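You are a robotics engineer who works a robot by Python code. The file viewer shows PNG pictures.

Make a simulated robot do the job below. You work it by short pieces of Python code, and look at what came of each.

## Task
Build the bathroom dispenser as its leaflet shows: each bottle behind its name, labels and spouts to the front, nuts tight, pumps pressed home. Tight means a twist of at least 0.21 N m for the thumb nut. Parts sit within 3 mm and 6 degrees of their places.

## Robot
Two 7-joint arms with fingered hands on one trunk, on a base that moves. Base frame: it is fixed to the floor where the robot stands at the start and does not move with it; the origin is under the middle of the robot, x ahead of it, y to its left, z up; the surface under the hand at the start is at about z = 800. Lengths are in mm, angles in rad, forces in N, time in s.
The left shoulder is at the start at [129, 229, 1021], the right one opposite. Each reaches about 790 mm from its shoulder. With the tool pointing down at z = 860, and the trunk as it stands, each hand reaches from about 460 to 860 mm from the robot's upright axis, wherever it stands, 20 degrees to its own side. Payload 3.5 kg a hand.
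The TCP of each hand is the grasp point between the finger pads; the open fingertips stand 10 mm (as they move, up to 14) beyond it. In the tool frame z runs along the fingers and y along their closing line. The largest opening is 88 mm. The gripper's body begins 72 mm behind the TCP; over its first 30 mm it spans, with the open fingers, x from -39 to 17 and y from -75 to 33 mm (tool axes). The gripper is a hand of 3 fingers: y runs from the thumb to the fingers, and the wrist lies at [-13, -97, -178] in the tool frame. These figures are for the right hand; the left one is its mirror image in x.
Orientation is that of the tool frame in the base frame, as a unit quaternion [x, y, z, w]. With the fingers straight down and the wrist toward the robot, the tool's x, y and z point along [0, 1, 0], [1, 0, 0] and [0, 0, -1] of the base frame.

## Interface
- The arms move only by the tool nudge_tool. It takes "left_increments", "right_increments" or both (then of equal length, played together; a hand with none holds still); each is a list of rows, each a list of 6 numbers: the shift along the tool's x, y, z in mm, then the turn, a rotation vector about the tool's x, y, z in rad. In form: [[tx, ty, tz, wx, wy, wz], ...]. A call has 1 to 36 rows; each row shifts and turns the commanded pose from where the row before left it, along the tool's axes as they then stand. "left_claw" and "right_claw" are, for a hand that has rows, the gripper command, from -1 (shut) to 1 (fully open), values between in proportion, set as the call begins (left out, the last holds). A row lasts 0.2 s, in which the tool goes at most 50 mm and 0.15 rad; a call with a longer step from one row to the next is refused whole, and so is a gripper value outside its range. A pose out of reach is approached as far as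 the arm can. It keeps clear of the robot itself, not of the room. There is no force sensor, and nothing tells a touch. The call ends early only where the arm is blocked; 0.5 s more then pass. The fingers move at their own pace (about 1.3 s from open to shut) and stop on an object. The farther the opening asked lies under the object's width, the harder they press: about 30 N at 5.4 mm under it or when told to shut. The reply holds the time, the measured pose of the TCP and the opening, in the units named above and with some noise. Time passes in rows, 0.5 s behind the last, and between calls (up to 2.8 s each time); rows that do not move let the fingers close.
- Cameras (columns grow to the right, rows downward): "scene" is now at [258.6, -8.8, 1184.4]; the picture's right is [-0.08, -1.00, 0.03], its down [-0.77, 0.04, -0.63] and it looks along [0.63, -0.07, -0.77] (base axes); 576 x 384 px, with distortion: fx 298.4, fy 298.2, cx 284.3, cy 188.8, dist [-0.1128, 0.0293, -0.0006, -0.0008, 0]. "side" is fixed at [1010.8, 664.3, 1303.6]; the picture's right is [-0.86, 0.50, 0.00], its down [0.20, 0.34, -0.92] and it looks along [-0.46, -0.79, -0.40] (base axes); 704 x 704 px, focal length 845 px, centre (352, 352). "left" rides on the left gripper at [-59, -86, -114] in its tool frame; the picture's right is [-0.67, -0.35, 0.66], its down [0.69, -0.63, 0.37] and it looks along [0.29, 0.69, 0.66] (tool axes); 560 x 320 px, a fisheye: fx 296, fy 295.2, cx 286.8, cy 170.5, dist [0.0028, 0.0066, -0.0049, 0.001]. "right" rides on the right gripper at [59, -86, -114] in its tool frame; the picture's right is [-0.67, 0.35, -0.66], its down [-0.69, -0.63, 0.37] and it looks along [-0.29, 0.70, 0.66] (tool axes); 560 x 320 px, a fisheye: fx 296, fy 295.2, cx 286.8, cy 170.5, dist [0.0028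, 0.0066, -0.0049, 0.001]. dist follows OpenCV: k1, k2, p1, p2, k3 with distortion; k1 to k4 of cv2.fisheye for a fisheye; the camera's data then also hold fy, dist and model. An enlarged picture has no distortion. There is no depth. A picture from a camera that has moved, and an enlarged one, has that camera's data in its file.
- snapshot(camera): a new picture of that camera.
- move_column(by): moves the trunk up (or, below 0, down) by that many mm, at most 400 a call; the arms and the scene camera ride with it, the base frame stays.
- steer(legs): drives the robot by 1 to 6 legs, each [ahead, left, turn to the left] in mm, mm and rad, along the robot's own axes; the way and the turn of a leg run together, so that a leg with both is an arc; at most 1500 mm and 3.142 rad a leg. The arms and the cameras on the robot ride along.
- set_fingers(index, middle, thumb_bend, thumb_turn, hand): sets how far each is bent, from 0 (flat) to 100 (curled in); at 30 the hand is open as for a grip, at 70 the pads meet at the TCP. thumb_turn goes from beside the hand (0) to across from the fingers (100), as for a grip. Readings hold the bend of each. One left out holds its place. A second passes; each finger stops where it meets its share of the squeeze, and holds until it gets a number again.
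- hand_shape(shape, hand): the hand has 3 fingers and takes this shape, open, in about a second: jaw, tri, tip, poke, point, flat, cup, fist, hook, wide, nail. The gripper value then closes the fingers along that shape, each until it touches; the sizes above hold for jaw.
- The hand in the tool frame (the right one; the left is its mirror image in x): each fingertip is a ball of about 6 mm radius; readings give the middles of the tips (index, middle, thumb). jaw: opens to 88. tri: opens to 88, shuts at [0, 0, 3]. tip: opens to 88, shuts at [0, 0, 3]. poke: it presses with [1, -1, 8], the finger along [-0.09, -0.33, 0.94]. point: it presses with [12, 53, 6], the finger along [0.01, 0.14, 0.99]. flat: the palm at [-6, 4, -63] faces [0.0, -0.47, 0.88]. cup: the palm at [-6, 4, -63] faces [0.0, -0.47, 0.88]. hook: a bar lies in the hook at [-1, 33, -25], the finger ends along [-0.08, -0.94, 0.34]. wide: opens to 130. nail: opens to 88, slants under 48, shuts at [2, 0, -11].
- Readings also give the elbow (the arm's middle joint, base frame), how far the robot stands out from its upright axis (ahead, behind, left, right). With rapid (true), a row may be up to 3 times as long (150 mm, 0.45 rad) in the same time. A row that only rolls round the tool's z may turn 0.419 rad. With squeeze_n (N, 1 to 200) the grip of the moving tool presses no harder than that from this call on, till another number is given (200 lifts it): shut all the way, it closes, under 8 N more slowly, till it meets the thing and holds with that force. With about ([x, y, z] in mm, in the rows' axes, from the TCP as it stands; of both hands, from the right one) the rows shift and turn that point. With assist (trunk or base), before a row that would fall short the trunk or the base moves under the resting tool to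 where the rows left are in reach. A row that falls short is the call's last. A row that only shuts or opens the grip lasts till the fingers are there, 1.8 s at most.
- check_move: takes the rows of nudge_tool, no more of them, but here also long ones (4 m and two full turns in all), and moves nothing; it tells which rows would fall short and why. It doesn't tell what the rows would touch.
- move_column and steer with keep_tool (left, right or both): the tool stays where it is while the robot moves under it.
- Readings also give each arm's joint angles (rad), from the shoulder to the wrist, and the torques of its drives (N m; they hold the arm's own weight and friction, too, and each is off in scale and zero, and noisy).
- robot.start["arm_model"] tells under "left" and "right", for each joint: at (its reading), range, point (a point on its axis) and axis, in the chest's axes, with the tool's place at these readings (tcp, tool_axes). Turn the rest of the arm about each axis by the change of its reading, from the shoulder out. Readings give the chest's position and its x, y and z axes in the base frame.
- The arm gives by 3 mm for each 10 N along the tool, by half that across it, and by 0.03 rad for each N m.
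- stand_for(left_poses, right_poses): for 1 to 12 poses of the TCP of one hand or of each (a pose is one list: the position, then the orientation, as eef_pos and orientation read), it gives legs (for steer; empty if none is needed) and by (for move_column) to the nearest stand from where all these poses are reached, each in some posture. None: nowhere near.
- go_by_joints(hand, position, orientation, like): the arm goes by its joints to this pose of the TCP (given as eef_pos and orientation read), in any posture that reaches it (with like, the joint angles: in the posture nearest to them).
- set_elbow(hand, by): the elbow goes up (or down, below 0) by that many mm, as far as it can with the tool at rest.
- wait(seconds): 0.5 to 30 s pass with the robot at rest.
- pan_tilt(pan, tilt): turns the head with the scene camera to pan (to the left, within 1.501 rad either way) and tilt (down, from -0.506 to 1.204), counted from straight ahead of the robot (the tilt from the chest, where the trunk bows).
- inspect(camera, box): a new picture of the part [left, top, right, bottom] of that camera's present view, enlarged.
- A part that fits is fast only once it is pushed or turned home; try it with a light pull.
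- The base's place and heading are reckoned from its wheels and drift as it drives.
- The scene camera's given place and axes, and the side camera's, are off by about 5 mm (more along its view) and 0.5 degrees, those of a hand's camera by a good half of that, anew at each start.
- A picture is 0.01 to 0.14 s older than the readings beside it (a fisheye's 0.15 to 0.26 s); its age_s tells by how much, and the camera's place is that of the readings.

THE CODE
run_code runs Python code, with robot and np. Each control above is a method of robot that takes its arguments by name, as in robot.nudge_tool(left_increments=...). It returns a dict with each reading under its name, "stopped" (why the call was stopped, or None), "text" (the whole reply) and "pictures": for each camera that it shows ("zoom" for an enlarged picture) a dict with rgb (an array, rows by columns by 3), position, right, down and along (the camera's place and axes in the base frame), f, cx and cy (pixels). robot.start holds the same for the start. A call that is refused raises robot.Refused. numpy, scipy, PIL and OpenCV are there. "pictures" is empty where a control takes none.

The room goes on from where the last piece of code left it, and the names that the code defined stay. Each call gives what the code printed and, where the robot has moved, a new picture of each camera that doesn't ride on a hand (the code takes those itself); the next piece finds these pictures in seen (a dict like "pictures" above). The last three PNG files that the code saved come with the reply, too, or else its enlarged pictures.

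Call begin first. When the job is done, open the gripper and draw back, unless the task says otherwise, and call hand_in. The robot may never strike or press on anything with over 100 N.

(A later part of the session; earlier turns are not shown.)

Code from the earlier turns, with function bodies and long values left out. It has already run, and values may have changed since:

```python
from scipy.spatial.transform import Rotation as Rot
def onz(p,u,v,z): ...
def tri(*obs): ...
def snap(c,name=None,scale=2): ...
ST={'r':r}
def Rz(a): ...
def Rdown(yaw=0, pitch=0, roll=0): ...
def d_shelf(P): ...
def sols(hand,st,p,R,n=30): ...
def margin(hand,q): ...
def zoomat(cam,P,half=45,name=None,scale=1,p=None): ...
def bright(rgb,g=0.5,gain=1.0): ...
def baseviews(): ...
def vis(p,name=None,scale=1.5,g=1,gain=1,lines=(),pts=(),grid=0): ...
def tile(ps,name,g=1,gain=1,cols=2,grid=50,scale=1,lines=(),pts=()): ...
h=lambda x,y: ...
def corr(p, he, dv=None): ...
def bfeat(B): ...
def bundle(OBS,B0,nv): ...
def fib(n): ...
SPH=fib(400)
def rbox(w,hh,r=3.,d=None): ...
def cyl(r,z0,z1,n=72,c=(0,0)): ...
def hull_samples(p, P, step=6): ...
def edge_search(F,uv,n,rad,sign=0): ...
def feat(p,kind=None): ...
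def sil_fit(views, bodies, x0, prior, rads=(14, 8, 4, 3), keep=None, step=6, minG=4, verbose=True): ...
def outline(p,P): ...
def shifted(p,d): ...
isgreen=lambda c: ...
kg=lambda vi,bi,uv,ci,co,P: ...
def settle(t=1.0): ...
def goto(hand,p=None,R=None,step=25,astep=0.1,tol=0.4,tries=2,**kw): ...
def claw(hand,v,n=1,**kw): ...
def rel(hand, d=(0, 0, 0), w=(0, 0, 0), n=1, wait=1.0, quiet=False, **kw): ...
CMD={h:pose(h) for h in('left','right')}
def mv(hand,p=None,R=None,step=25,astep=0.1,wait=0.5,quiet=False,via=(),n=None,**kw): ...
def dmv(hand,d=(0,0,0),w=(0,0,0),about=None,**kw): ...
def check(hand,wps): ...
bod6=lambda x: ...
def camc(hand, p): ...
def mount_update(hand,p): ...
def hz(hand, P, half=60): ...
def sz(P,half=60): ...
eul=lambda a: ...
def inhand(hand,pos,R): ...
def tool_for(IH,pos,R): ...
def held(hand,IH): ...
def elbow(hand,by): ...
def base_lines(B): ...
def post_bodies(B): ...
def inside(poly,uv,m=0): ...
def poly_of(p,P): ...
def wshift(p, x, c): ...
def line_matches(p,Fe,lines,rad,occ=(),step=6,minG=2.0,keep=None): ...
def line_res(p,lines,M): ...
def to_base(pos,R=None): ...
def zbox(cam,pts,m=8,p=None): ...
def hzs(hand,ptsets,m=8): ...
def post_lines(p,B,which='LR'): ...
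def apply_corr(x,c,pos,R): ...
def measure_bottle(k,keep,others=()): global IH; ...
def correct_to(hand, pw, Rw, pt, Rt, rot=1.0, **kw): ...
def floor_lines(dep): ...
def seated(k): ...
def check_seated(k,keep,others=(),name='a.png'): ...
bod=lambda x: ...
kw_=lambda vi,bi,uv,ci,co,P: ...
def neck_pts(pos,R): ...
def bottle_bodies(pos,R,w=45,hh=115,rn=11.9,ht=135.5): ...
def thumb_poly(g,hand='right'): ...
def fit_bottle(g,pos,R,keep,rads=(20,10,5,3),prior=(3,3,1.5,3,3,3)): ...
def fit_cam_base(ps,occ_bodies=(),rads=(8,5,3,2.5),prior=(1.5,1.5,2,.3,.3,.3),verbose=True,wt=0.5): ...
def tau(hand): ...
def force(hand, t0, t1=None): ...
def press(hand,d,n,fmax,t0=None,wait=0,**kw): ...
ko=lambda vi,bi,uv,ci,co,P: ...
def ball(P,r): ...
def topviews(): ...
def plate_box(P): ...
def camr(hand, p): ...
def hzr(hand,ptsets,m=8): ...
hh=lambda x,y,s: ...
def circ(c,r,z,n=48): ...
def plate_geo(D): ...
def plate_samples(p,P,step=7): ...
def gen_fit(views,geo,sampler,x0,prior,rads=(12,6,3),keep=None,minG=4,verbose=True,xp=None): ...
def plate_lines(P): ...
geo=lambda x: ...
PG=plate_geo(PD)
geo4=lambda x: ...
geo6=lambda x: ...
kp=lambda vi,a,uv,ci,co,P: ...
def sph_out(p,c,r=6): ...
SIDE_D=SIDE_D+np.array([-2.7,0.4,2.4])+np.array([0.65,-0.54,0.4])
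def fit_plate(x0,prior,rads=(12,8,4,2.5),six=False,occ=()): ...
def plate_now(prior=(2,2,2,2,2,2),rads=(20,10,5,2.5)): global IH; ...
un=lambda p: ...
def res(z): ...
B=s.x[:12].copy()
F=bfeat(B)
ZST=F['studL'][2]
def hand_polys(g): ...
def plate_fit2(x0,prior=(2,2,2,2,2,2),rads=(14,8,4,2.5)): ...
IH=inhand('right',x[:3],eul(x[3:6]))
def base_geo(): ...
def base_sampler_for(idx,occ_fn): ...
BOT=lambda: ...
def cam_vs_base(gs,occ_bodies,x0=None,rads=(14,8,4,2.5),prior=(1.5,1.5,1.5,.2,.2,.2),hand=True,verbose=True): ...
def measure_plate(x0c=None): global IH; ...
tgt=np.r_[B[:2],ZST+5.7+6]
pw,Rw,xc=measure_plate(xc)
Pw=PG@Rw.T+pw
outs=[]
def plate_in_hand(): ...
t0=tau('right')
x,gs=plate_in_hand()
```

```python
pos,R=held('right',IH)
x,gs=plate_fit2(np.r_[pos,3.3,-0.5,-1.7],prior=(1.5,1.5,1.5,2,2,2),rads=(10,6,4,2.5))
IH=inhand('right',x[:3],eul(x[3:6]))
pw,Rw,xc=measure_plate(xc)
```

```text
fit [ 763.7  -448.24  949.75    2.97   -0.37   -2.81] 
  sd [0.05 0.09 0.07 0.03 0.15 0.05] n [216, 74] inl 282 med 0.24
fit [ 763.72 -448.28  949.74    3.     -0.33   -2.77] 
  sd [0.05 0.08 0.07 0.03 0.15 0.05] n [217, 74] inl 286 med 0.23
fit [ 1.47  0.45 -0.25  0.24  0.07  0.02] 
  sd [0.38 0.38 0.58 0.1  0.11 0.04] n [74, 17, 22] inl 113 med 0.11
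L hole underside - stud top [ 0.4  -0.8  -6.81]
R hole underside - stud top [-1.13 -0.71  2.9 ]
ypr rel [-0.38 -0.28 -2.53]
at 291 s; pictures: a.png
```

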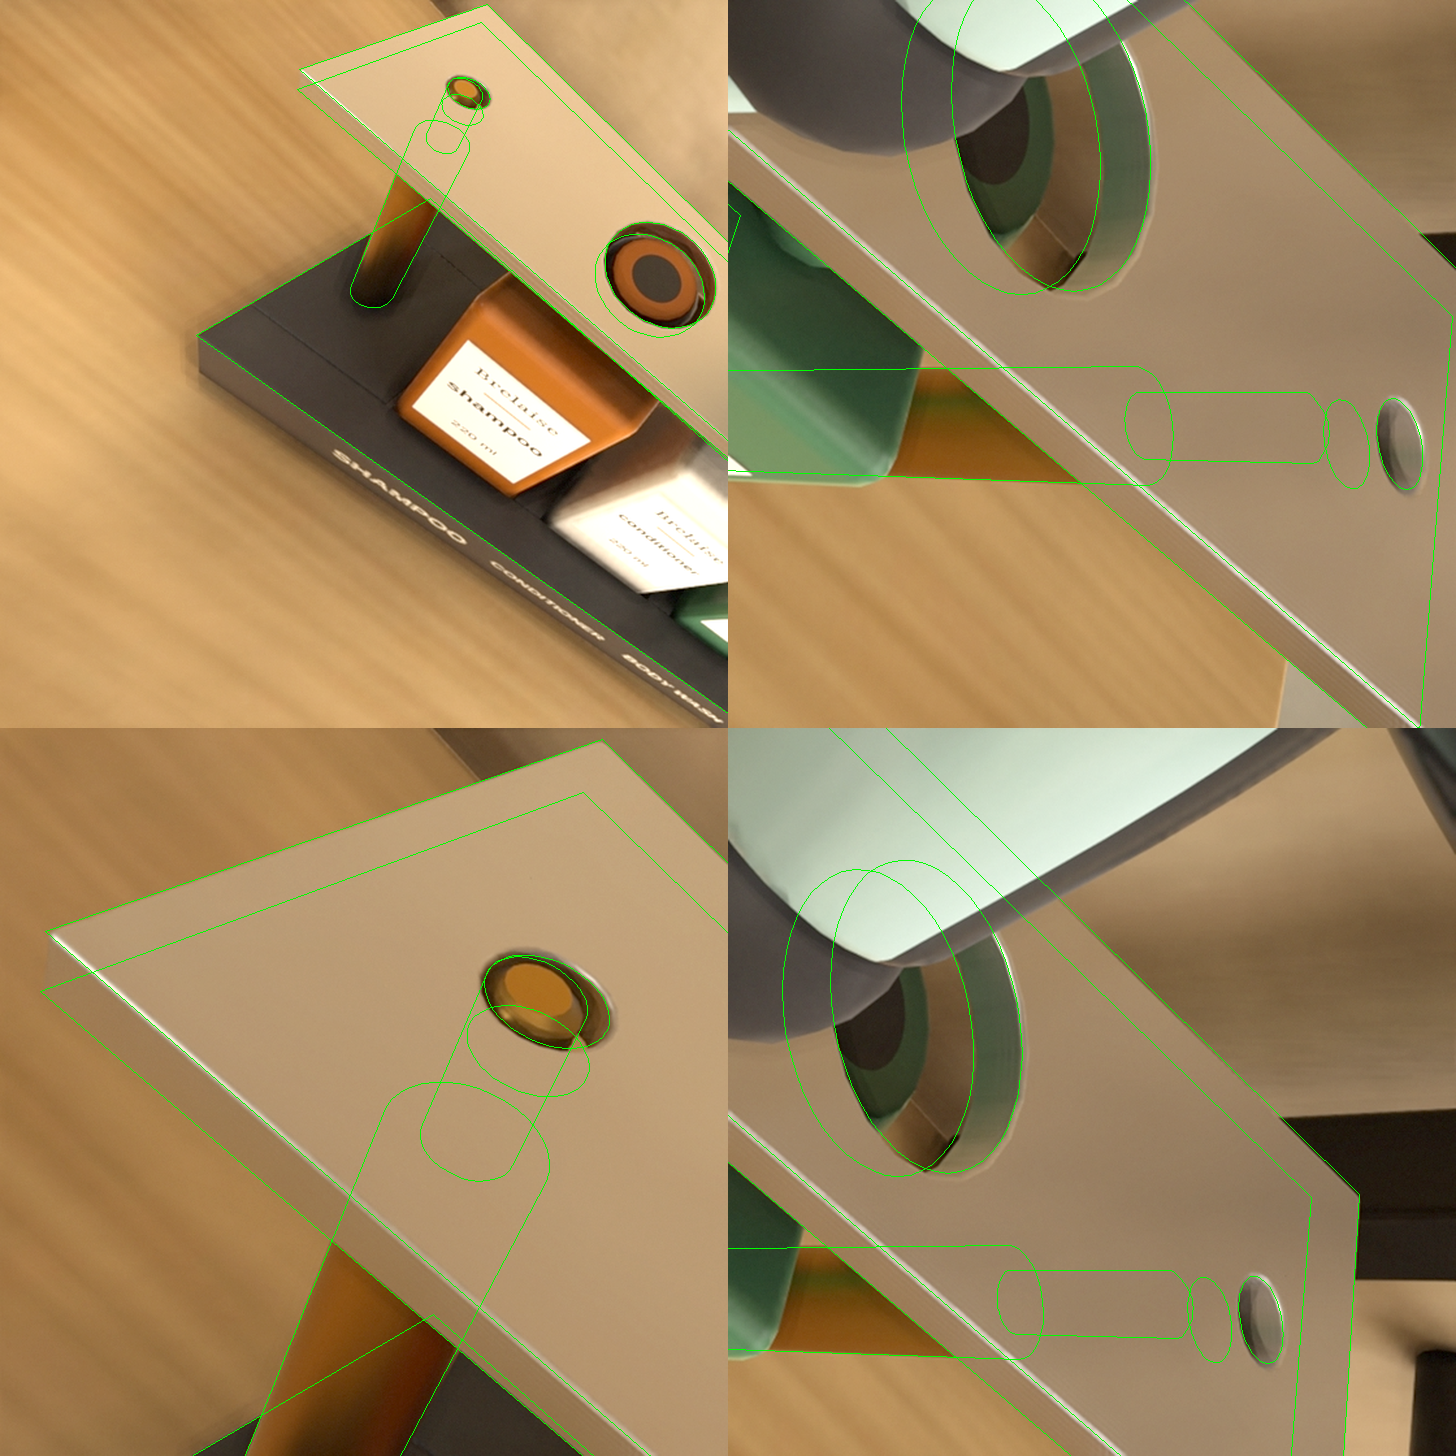

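```python
ph,Rh=held('right',IH); piv=ph+Rh@[0,110,-3]
dmv('right',(0,0.6,0),(0,0,0.3),about=piv,wait=0)
t0=tau('right')
for i in range(3):
    dmv('right',(0,0,0),(0.6,0,0),about=piv,wait=0,quiet=True); print(force('right',t0).round(1))
    pos,R=held('right',IH)
    x,gs=plate_fit2(np.r_[pos,Rot.from_matrix(R).as_euler('ZYX',degrees=True)],prior=(1,1,1,2,2,2),rads=(20,10,6,4,2.5))
    IH=inhand('right',x[:3],eul(x[3:6]))
pw,Rw,xc=measure_plate(xc)
```

```text
right cmd [ 766.06 -446.54  951.61] [ 3.57 -0.78 -2.51] err [ 2.24  1.54 -0.61] [ 0.2   0.53 -0.32] gap 31.7 q [ 2.19  1.68 -2.15  1.51  1.85 -0.87  0.72] elb [ 398. -536. 1188.] clr (89, 76, 215)
[ 0.2  1.7 -0.4]
fit [ 764.24 -447.8   948.66    3.54   -0.3    -1.8 ] 
  sd [0.05 0.08 0.07 0.03 0.15 0.05] n [219, 73] inl 287 med 0.21
[-0.1  0.2  0.1]
fit [ 764.22 -447.81  947.51    3.48   -0.3    -1.87] 
  sd [0.05 0.08 0.07 0.03 0.15 0.05] n [210, 73] inl 278 med 0.17
[ 0.5  0.3 -0.3]
fit [ 764.24 -447.86  946.41    3.63   -0.33   -1.38] 
  sd [0.04 0.08 0.06 0.03 0.15 0.05] n [211, 75] inl 280 med 0.18
fit [ 764.24 -447.87  946.41    3.64   -0.33   -1.38] 
  sd [0.05 0.08 0.06 0.03 0.15 0.05] n [210, 73] inl 276 med 0.18
fit [-0.65  4.82 12.32 -2.5  -0.01  0.82] 
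  sd [0.37 0.58 0.83 0.14 0.1  0.08] n [49, 14, 16] inl 67 med 0.59
L hole underside - stud top [-3.01 -0.71  2.75]
R hole underside - stud top [ 0.97  0.03 17.66]
ypr rel [ 1.06 -0.16 -3.88]
at 292 s; pictures: scene, side, a.png
```

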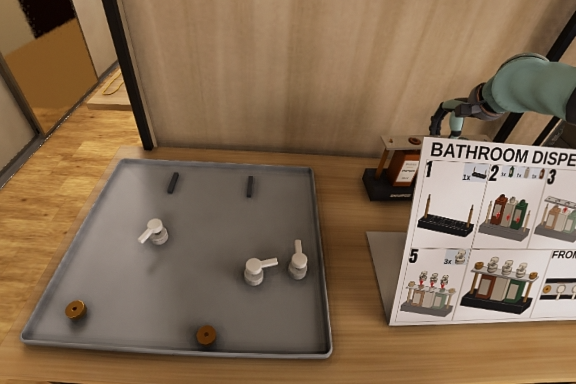

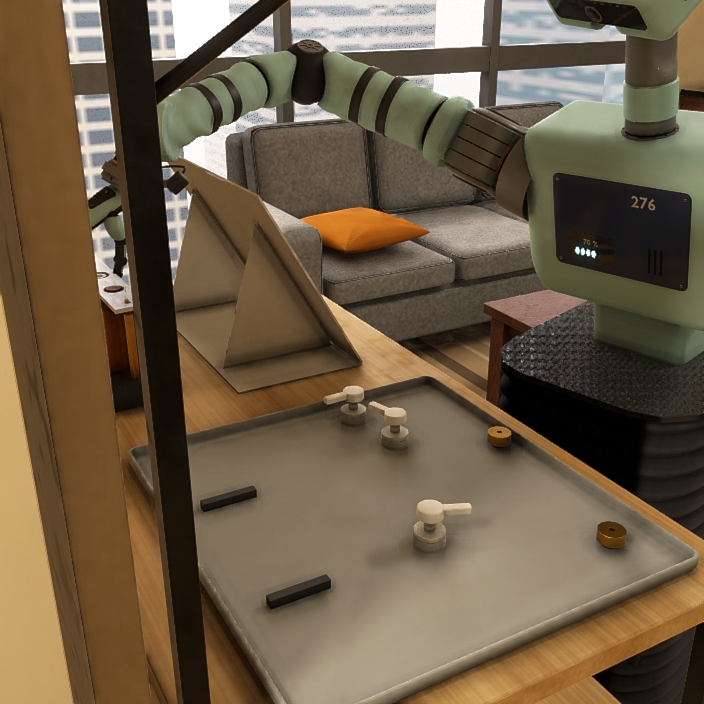

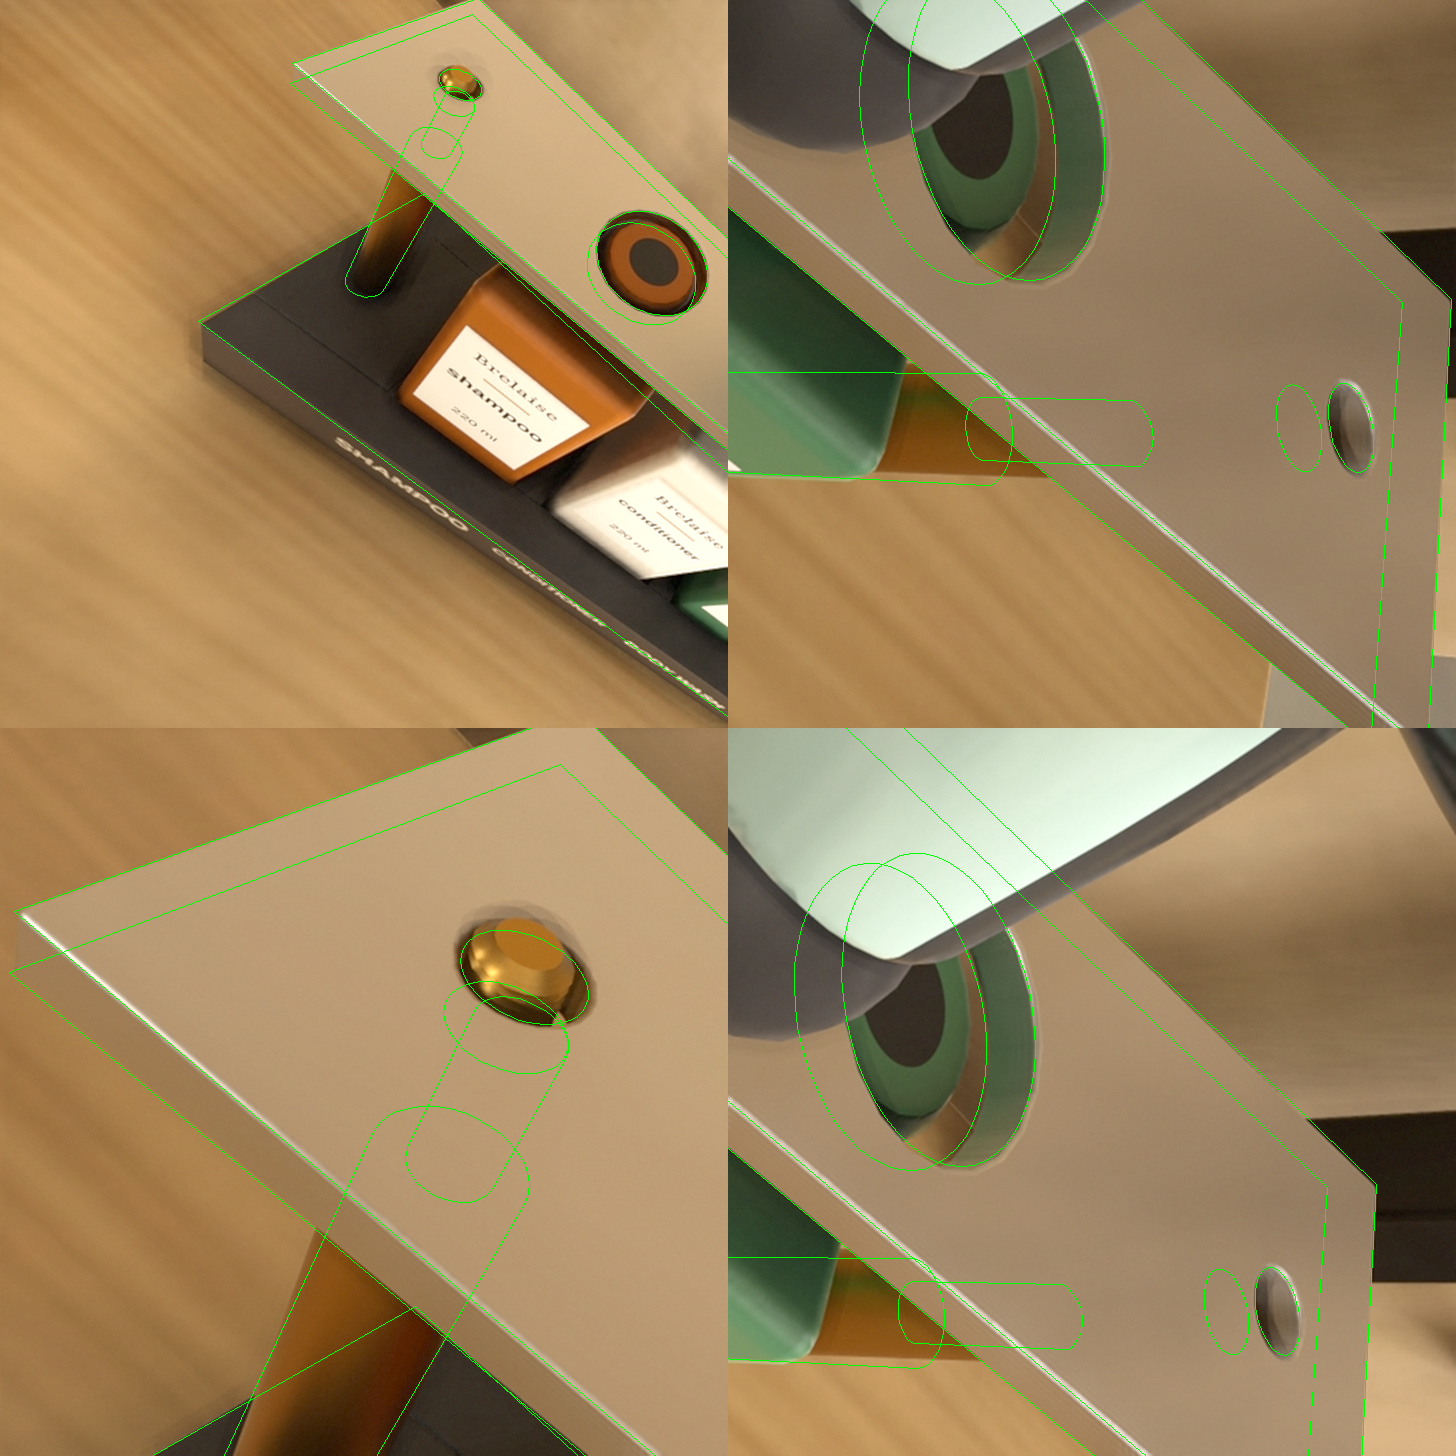

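```python
def track():
    global IH
    pos,R=held('right',IH)
    x,gs=plate_fit2(np.r_[pos,Rot.from_matrix(R).as_euler('ZYX',degrees=True)],prior=(1,1,1,2,2,2),rads=(20,10,6,4,2.5))
    IH=inhand('right',x[:3],eul(x[3:6])); R=eul(x[3:6])
    print('    ends z',(x[:3]+R@[0,110,0])[2].round(1),(x[:3]+R@[0,-110,0])[2].round(1),'F',force('right',t0).round(1)); return x,gs
dmv('right',(0,0,-1),(0.7,0,0),about=piv,wait=0,quiet=True); x,gs=track()
for i in range(2):
    dmv('right',(0,0,-2),wait=0,quiet=True); x,gs=track()
tile(gs,'a.png',0.8,1.3,scale=1.2,grid=0)
```

```text
fit [ 764.27 -448.02  944.02    3.61   -0.37    0.9 ] 
  sd [0.05 0.08 0.06 0.03 0.15 0.04] n [212, 74] inl 278 med 0.18
    ends z 945.7 942.3 F [ 1.2 -0.1 -1. ]
fit [ 765.48 -448.49  939.91    4.52   -0.01    0.74] 
  sd [0.07 0.13 0.11 0.05 0.23 0.08] n [209, 52] inl 251 med 0.32
    ends z 941.3 938.5 F [ 1.2 -0.2 -0.6]
right cmd [ 766.06 -446.88  941.89] [ 3.53 -0.93 -0.01] err [ 2.34  1.08 -1.59] [-0.02  0.12 -0.29] gap 31.7 q [ 2.16  1.68 -2.14  1.52  1.86 -0.81  0.69] elb [ 394. -539. 1184.] clr (79, 75, 224)
fit [ 765.09 -448.23  938.64    4.19   -0.24    0.94] 
  sd [0.06 0.11 0.09 0.04 0.2  0.07] n [205, 51] inl 248 med 0.24
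    ends z 940.4 936.8 F [ 1.7 -0.1 -0.6]
at 294 s; pictures: scene, side, a.png
```

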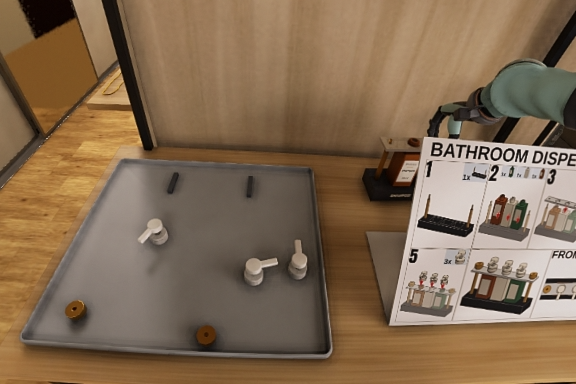

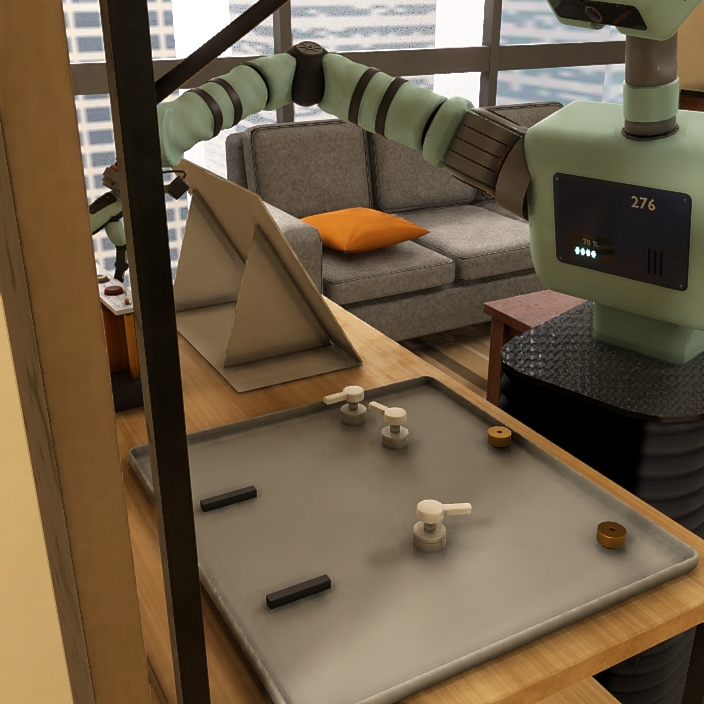

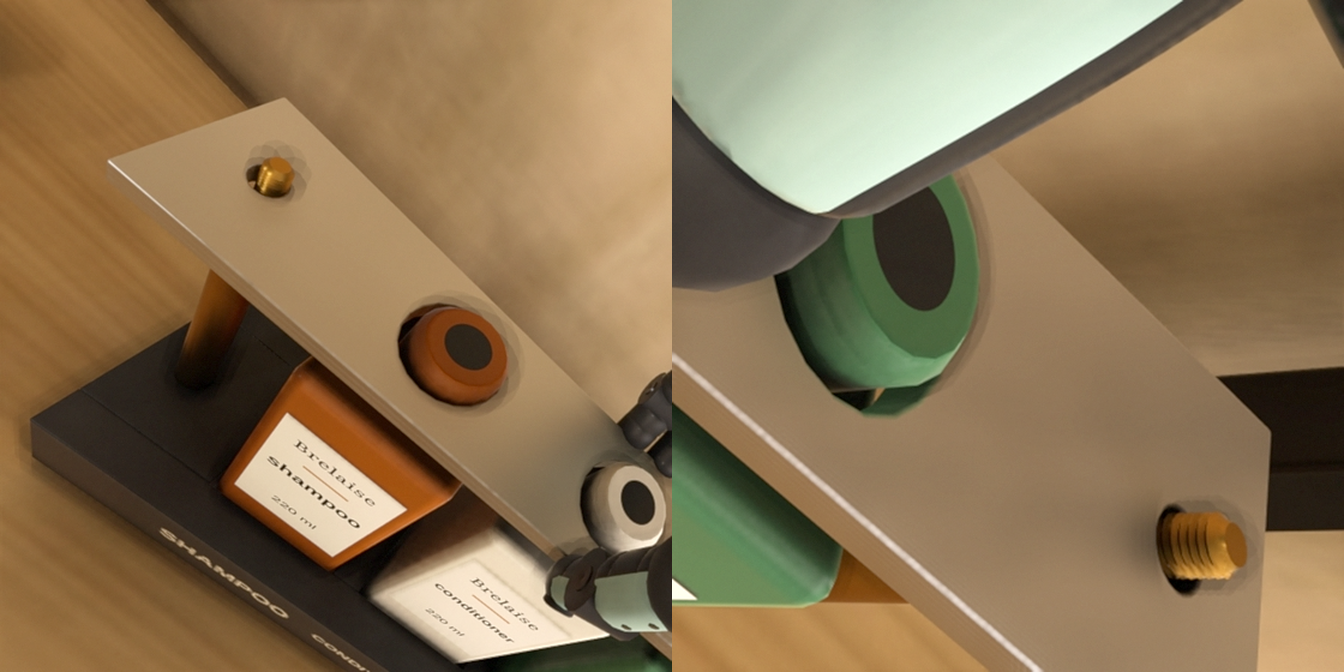

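```python
elbow('right',30)
dmv('right',(0,0,-2),wait=0); t0=tau('right')
hit=press('right',(0,0,-1.5),5,3,t0)
claw('right',0.36); settle(0.7)
dmv('right',(0,0,40),step=8)
dmv('right',(0,0,40),step=15)
gs=hzr('right',[np.array([F['studL']+[0,20,0],F['studL']-[30,0,30],F['p2']+[30,0,100],F['p2']+[-30,0,90]]),ball(F['studR'],25)])
tile(gs,'a.png',0.8,1.3,scale=1.3,grid=0)
zoomat('side',F['studL']-SIDE_D-[0,0,15],58,'b.png')
```

```text
elbow [ 399. -525. 1209.] q [ 2.45  1.6  -2.55  1.5   1.96 -0.68  0.62] err [ 2.34  1.18 -1.39] clr (83, 74, 213) None
right cmd [ 766.06 -446.88  939.89] [ 3.53 -0.93 -0.01] err [ 0.74  2.08 -0.99] [-0.1   0.2  -0.13] gap 31.6 q [ 2.44  1.6  -2.55  1.5   1.96 -0.67  0.62] elb [ 399. -523. 1208.] clr (82, 74, 214)
z cmd 938.4 err [ 1.04  0.98 -1.49] F [-0.6 -0.2  0.7] gap 31.6 clr (79, 75, 218)
z cmd 936.9 err [ 0.44  1.08 -1.89] F [ 1.3 -0.  -1. ] gap 31.6 clr (77, 76, 220)
z cmd 935.4 err [ 1.44  2.18 -0.69] F [-0.7 -0.2  0.8] gap 31.6 clr (76, 76, 221)
z cmd 933.9 err [ 1.84  0.98 -0.49] F [1.5 0.1 0.5] gap 31.6 clr (75, 76, 223)
z cmd 932.4 err [2.04 1.38 0.81] F [-0.4 -0.4  4.2] gap 31.6 clr (74, 77, 225)
right gap 61.1 tips [[4.4, 35.9, 3.9], [-9.2, 36.3, 3.6], [-0.1, -37.3, 3.3]] bend [43.0, 43.0, 43.0, 99.0] None
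right cmd [ 766.06 -446.88  972.39] [ 3.53 -0.93 -0.01] err [ 0.54 -0.02 -1.19] [-0.1   0.2  -0.21] gap 61.1 q [ 2.29  1.69 -2.21  1.5   1.93 -0.89  0.66] elb [ 390. -540. 1191.] clr (102, 79, 202)
right cmd [ 766.06 -446.88 1012.39] [ 3.53 -0.93 -0.01] err [ 0.74  1.58 -2.89] [-0.1   0.2  -0.21] gap 61.1 q [ 2.35  1.69 -2.16  1.45  2.   -1.03  0.66] elb [ 386. -538. 1195.] clr (133, 100, 169)
at 304 s; pictures: scene, side, a.png, b.png
```

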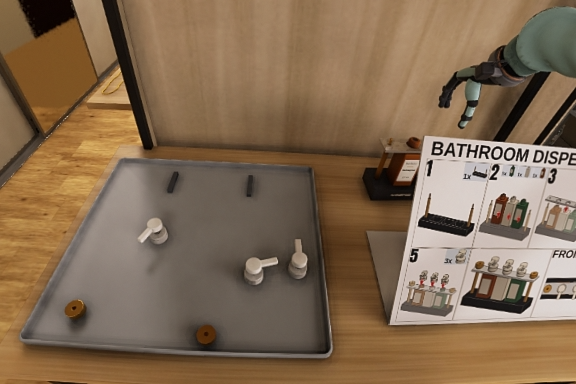

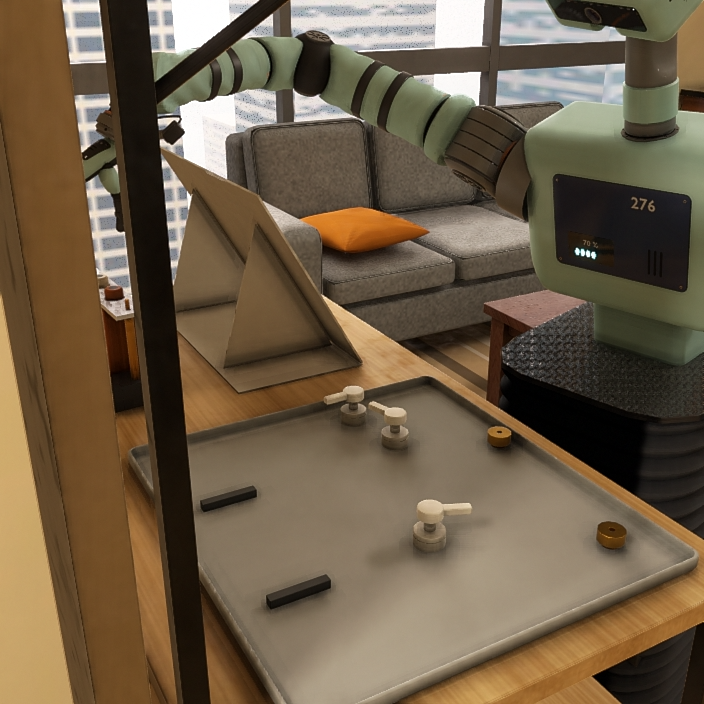

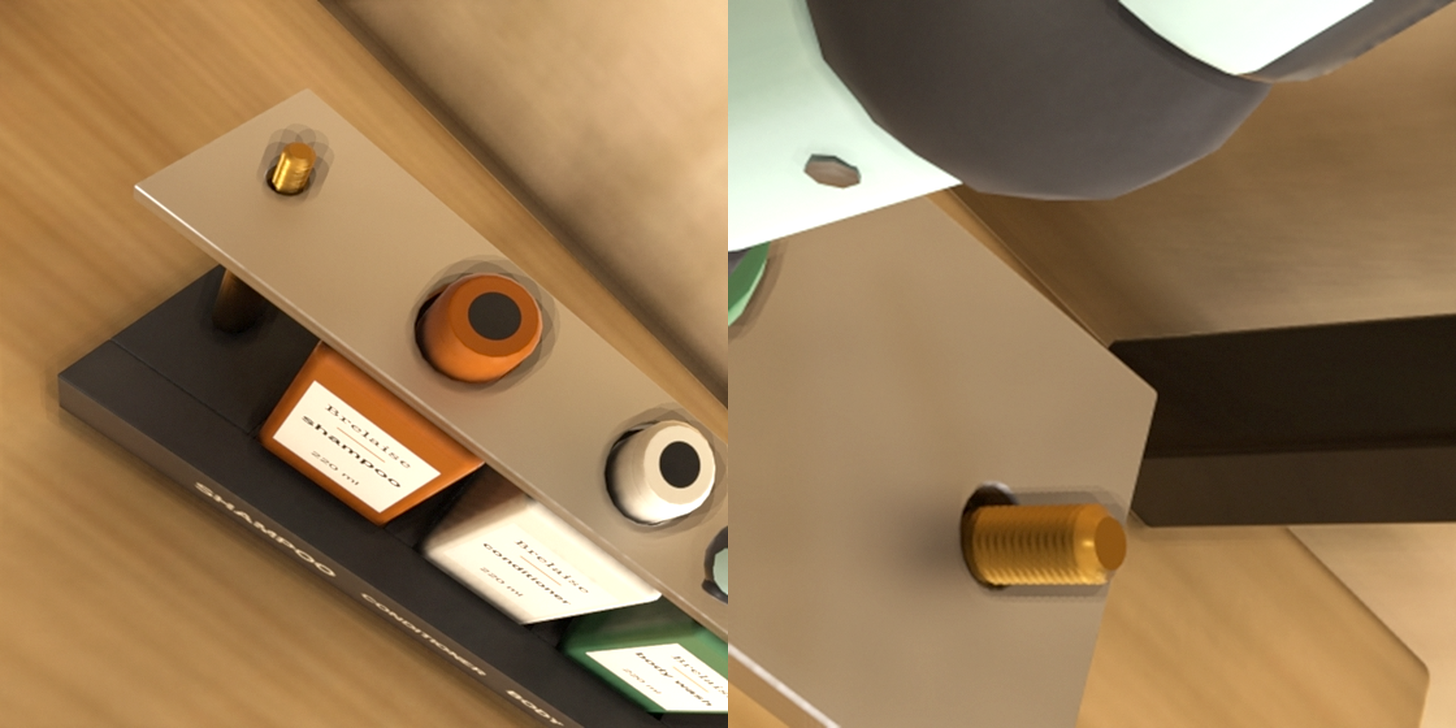

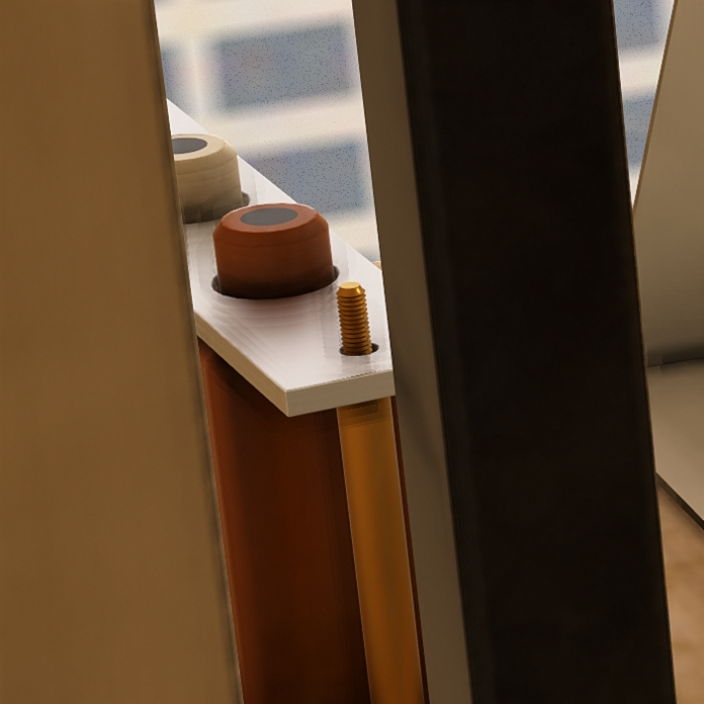

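```python
S=snap('scene');NA=onz(S,206,334,822);NB=onz(S,75,307,822);print(NA,NB)
mv('right',[730,-300,1050],Rdown(10,0))
mv('right',[580,-120,1020],Rdown(45,0))
check('right',[([NA[0]+10,NA[1]-10,930],Rdown(70,0)),([NA[0],NA[1],820],Rdown(70,0))])
mv('right',[NA[0]+10,NA[1]-10,930],Rdown(70,0))
na=hzr('right',[ball(NA-[0,0,8],22)])[0]
nd=sz(NA-[0,0,8],40);nd2=sz(NB-[0,0,8],40)
tile([na,nd,nd2],'a.png',0.7,1.4,cols=3)
```

```text
[423.12  -5.14 822.  ] [455.41 199.6  822.  ]
right cmd [ 730. -300. 1050.] [10.  0.  0.] err [0.3 2.5 0.2] [-0.12  0.4  -0.02] gap 61.1 q [ 2.44  1.54 -2.06  1.69  1.97 -1.19  1.02] elb [ 404. -506. 1225.] clr (146, 118, 130)
right cmd [ 580. -120. 1020.] [45.  0.  0.] err [ 2.8  2.1 -1.5] [ 0.24  0.27 -0.28] gap 61.1 q [ 2.44  1.38 -1.93  2.14  1.88 -0.96  1.02] elb [ 426. -465. 1251.] clr (161, 208, 199)
every row is in reach
right cmd [433.12 -15.14 930.  ] [70.  0.  0.] err [ 2.78  1.64 -0.3 ] [-0.24  0.62 -0.04] gap 61.1 q [ 2.29  0.99 -1.82  2.39  1.37 -0.79  1.41] elb [ 481. -355. 1241.] clr (192, 297, 196)
at 312 s; pictures: scene, side
```

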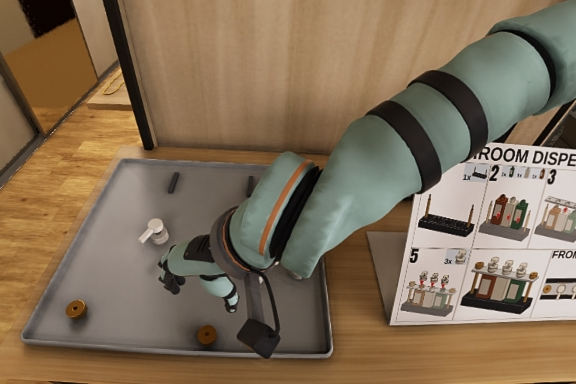

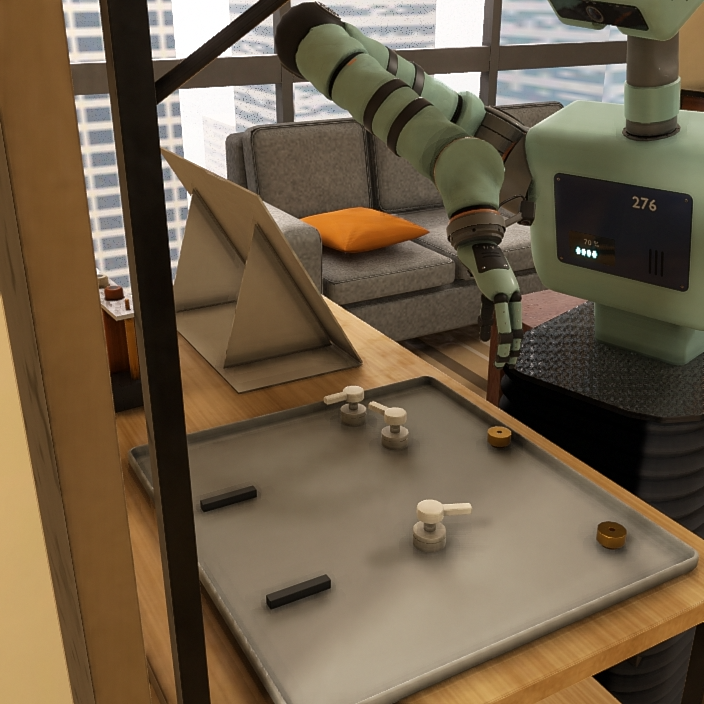

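```python
vis(na,'a.png',1.5,0.7,1.4,grid=50);tile([nd,nd2],'b.png',0.7,1.4,cols=2)
```

```text
at 312 s; pictures: a.png, b.png
```

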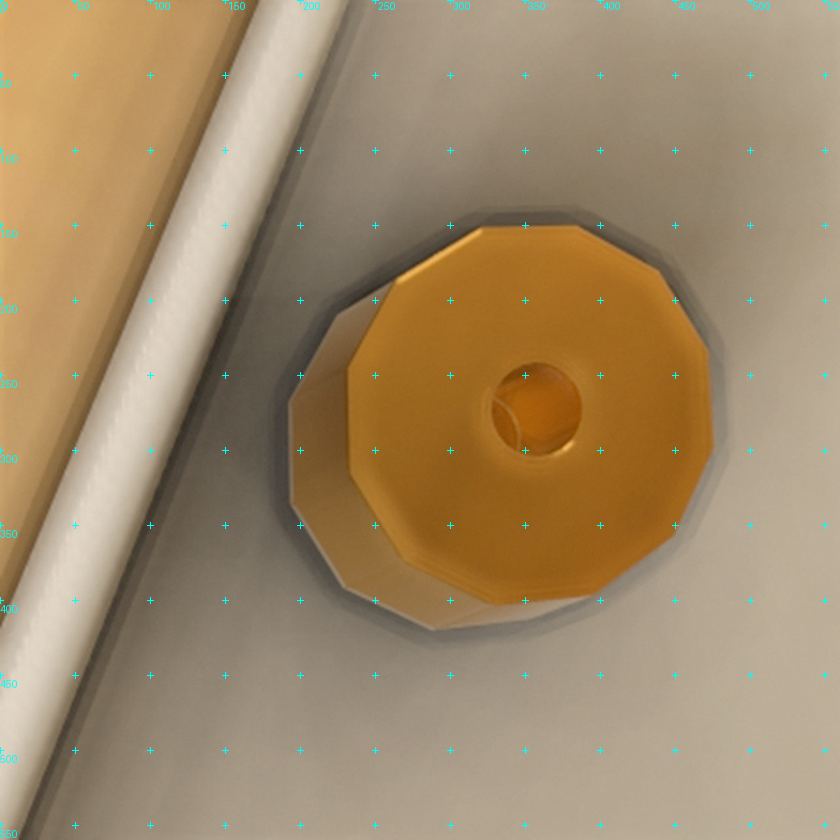

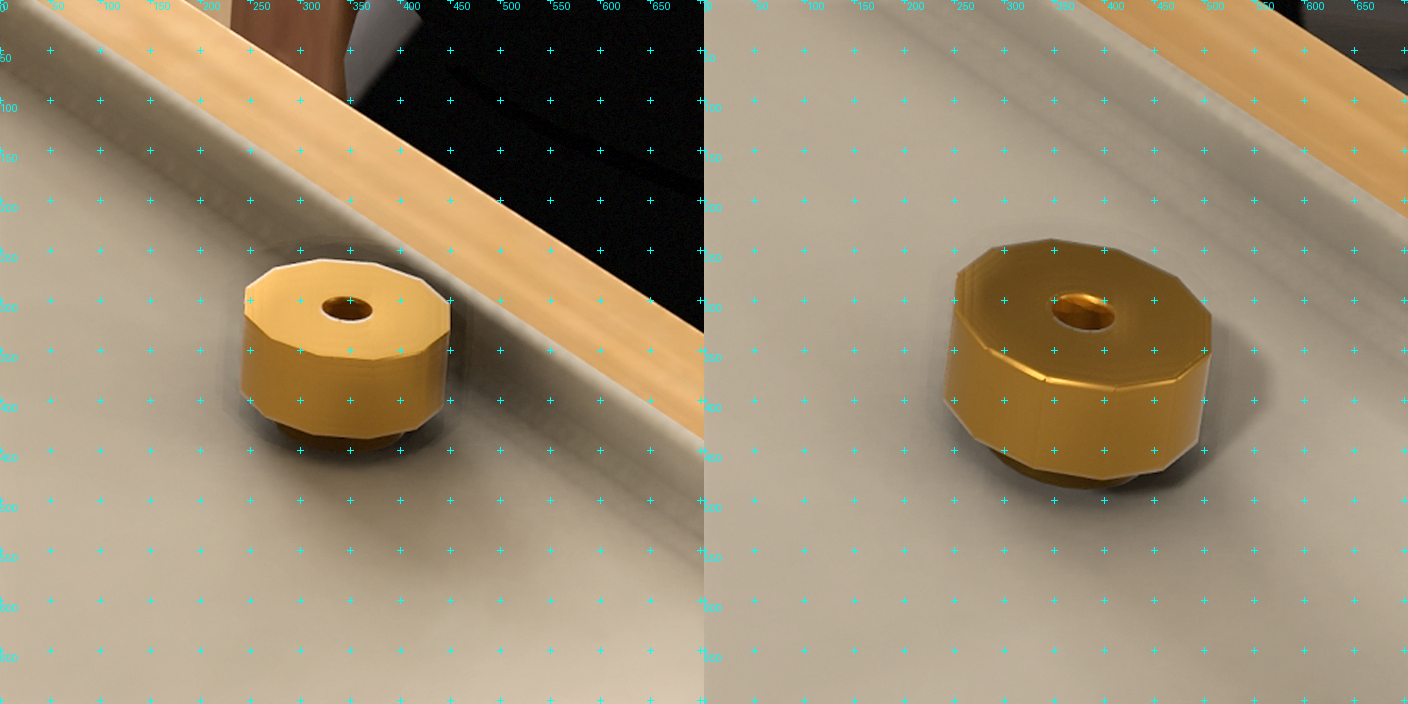

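```python
def nut_geo(D):
    Rn,hd,rb,hb,rh=D
    return np.concatenate([cyl(Rn,-hd,0,12),cyl(rb,-hd-hb,-hd,36),circ((0,0),rh,0,36)])
def nut_sampler(p,P,step=7):
    out=hull_samples(p,P[:24],step); hp=poly_of(p,P[:24])
    out+=[(a+24,b+24,t,uv,n) for a,b,t,uv,n in hull_samples(p,P[24:96],step) if not inside(hp,uv,3)]
    out+=[(a+96,b+96,t,uv,-n) for a,b,t,uv,n in hull_samples(p,P[96:],step)]
    return out
def nut_lines(P): return [P[np.r_[0:12,0]],P[np.r_[12:24,12]],P[np.r_[24:60,24]],P[np.r_[96:132,96]]]
c0,e=tri((na,358,272),(nd,347,309));print(c0,e)
v=onz(na,hh(578,226,1.5)[0],hh(578,226,1.5)[1],c0[2])-c0;print(np.linalg.norm(v),np.degrees(np.arctan2(v[1],v[0]))%30)
y0=np.degrees(np.arctan2(v[1],v[0]))%30
mv('right',[c0[0],c0[1],860],Rdown(80,0),step=15)
nb=hzr('right',[ball(c0-[0,0,8],22)])[0]
geo=lambda x:nut_geo(x[4:9])@Rz(x[3]).T+x[:3]
views=[(na,lambda x:shifted(na,x[12:15])),(nb,None),(nd,lambda x:shifted(nd,x[9:12]))]
xn=gen_fit(views,geo,nut_sampler,np.r_[c0,y0,np.linalg.norm(v),12,9,4.5,3.3,np.zeros(6)],[3,3,3,5,1,1,1,1,.5,2,2,2,.4,.4,.4],rads=(25,14,8,4,3))
ims=[vis(q,None,1.2,0.7,1.4,lines=nut_lines(geo(xn))) for q in(views[0][1](xn),nb,views[2][1](xn))]
for i,n in zip(ims,'abc'): i.save(n+'.png')
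```

```text
[424.2   -7.5  820.77] [1.0, 1.0]
13.232700769436338 2.313907608468938
right cmd [424.2  -7.5 860. ] [80.  0.  0.] err [-0.1  0.8 -0.4] [-0.31  0.37 -0.1 ] gap 61.1 q [ 2.08  0.9  -1.84  2.35  1.09 -0.74  1.35] elb [ 512. -338. 1181.] clr (131, 266, 218)
fit [424.4   -8.4  820.5    5.52  14.04  12.17   8.28   5.25   3.35   0.94  -1.57  -0.38  -0.76  -0.49   0.62] 
  sd [0.25 0.26 0.54 0.18 0.05 0.05 0.37 0.26 0.02 2.05 2.3  1.04 0.07 0.07 0.32] n [153, 175, 127] inl 446 med 0.22
at 314 s; pictures: scene, side, a.png, b.png, c.png
```

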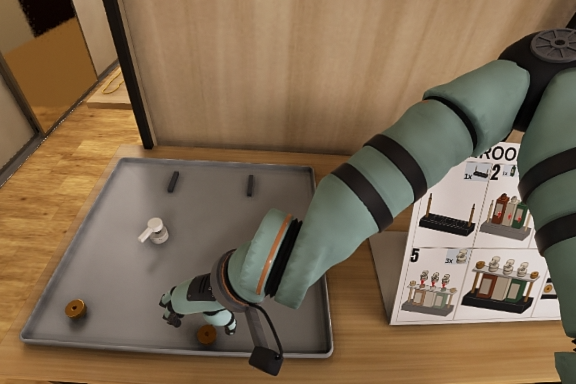

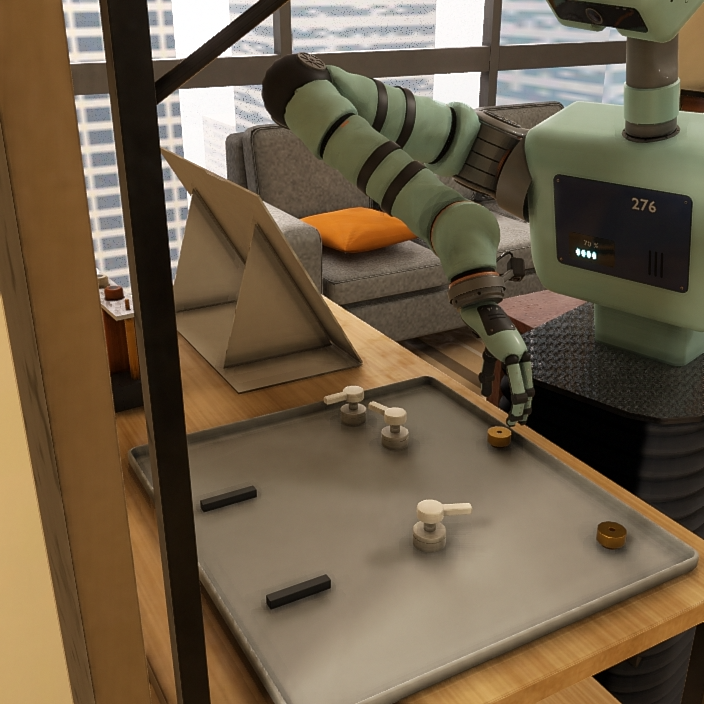

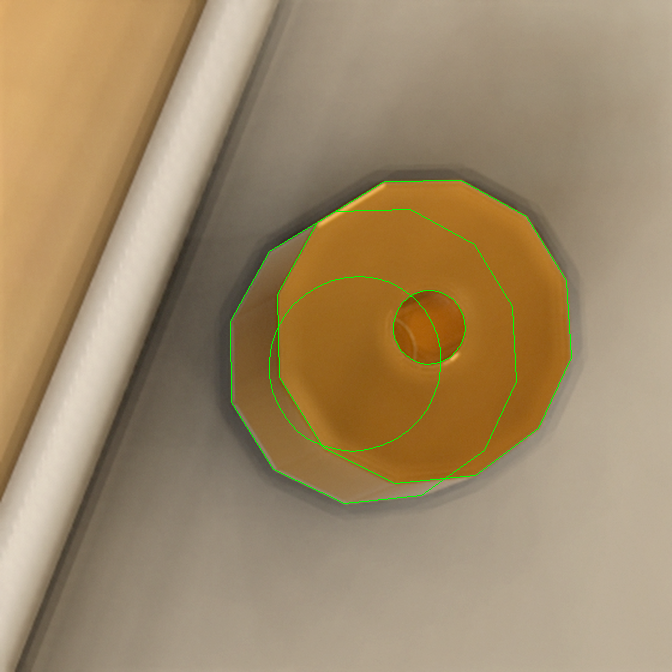

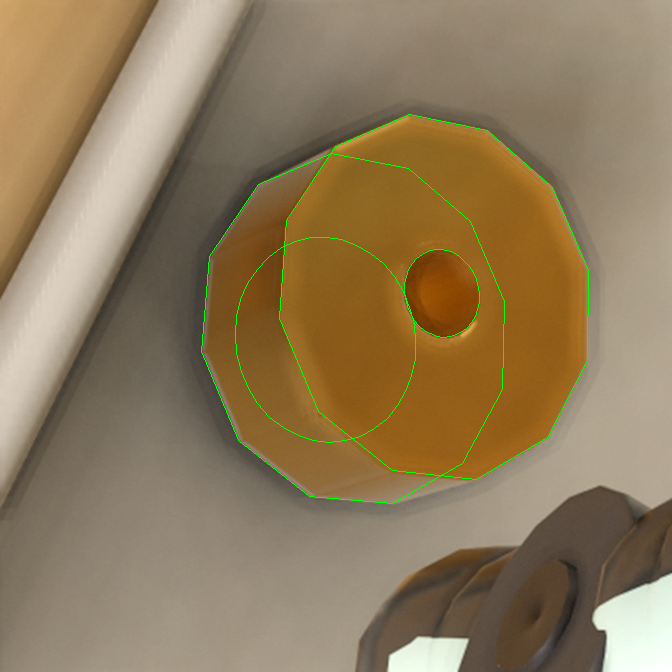

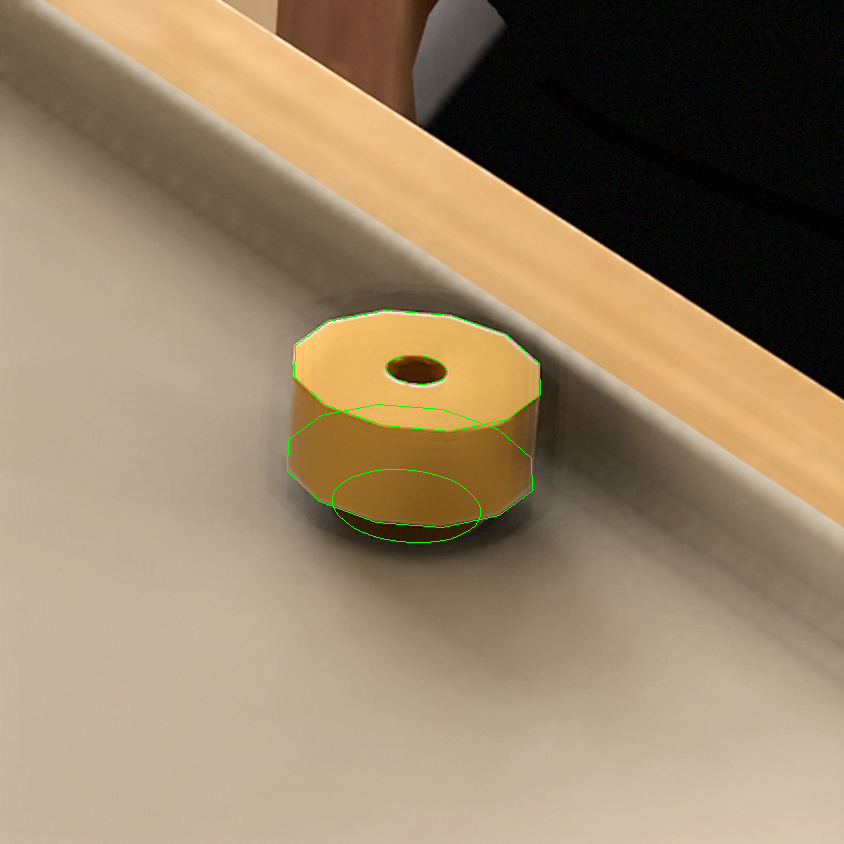

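```python
ND=np.array([14.03,12.2,8.8,5.1,3.35]);NG=nut_geo(ND);NH=17.3
ngeo4=lambda x:NG@Rz(x[3]).T+x[:3]
ngeo6=lambda x:NG@eul(x[3:6]).T+x[:3]
def nut_top_sampler(p,P,step=6):
    out=hull_samples(p,P[:24],step)
    out+=[(a+96,b+96,t,uv,-n) for a,b,t,uv,n in hull_samples(p,P[96:],step)]
    return out
def hand_polys(g):
    pc,Rc=CMD['right']; tt=np.array(ST['r']['right_fingertips']);t=tt[2]
    S_=lambda L:np.concatenate([SPH[::8]*r+c for c,r in L])@Rc.T+pc
    kn=np.array([0,-0.55*t[1]-34+t[1]*0,-20.]); kn=np.array([0,t[1]*0.75-11,-17.]); mp=np.array([-1,t[1]*0.3-25,-45.])
    return [poly_of(g,S_([(t,7.5),(kn,9.5)])),poly_of(g,S_([(kn,9.5),(mp,11)])),poly_of(g,S_([(mp,12),(np.array([-5,-34,-68]),18)]))]
isbrass=lambda c:c[0]>c[2]*1.45 and c[0]>c[1]*1.08
def fit_nut(x0,prior,rads=(20,10,5,3),g=None,verbose=True):
    six=len(x0)==6
    g=g or hzs('right',[ball(np.array(x0[:3])-[0,0,6],20)],4)[0]
    hp=hand_polys(g)
    keep=lambda vi,a,uv,ci,co,P:not any(inside(o,uv,2) for o in hp) and (a>=96 or (isbrass(ci) and ci[0]/ci[2]>co[0]/co[2]+0.1))
    return gen_fit([(g,None)],ngeo6 if six else ngeo4,nut_top_sampler,x0,prior,rads=rads,keep=keep,minG=3,verbose=verbose),g
claw('right',0.05)
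yaw=xn[3]+75
mv('right',np.r_[xn[:2],832]+Rdown(yaw)@[1.5,1.0,0],Rdown(yaw,0),step=10)
x,g=fit_nut(xn[:4],[3,3,3,5])
mv('right',np.r_[x[:2],x[2]-6.1+3]+Rdown(yaw)@[1.5,1.0,0],step=6)
x,g=fit_nut(x,[3,3,3,5]);print('nut in tool',inhand('right',x[:3],np.eye(3))[0])
vis(g,'a.png',1.5,0.7,1.4,lines=nut_lines(ngeo4(x)))
d=sz(x[:3],40);vis(d,'b.png',1,0.7,1.4)
```

```text
right gap 45.3 tips [[4.7, 28.7, 4.0], [-9.9, 29.1, 4.6], [-0.1, -29.2, 2.3]] bend [49.0, 49.0, 49.0, 100.0] None
right cmd [423.09  -7.17 832.  ] [80.52  0.    0.  ] err [ 0.91 -0.83  0.3 ] [ 0.03  0.34 -0.16] gap 45.2 q [ 1.97  0.87 -1.84  2.34  0.98 -0.77  1.38] elb [ 520. -335. 1154.] clr (107, 256, 238)
fit [425.29  -6.98 820.11   5.8 ] 
  sd [0.08 0.1  0.15 0.39] n [143] inl 127 med 0.54
right cmd [423.97  -5.75 817.01] [80.52  0.    0.  ] err [-0.97  0.95 -0.61] [ 0.03  0.34 -0.16] gap 45.2 q [ 1.92  0.84 -1.84  2.32  0.94 -0.78  1.39] elb [ 528. -330. 1138.] clr (96, 253, 250)
fit [424.92  -8.84 821.04   5.78] 
  sd [0.06 0.08 0.11 0.3 ] n [145] inl 127 med 0.35
nut in tool [-1.45 -2.89 -4.02]
at 318 s; pictures: scene, side, a.png, b.png
```

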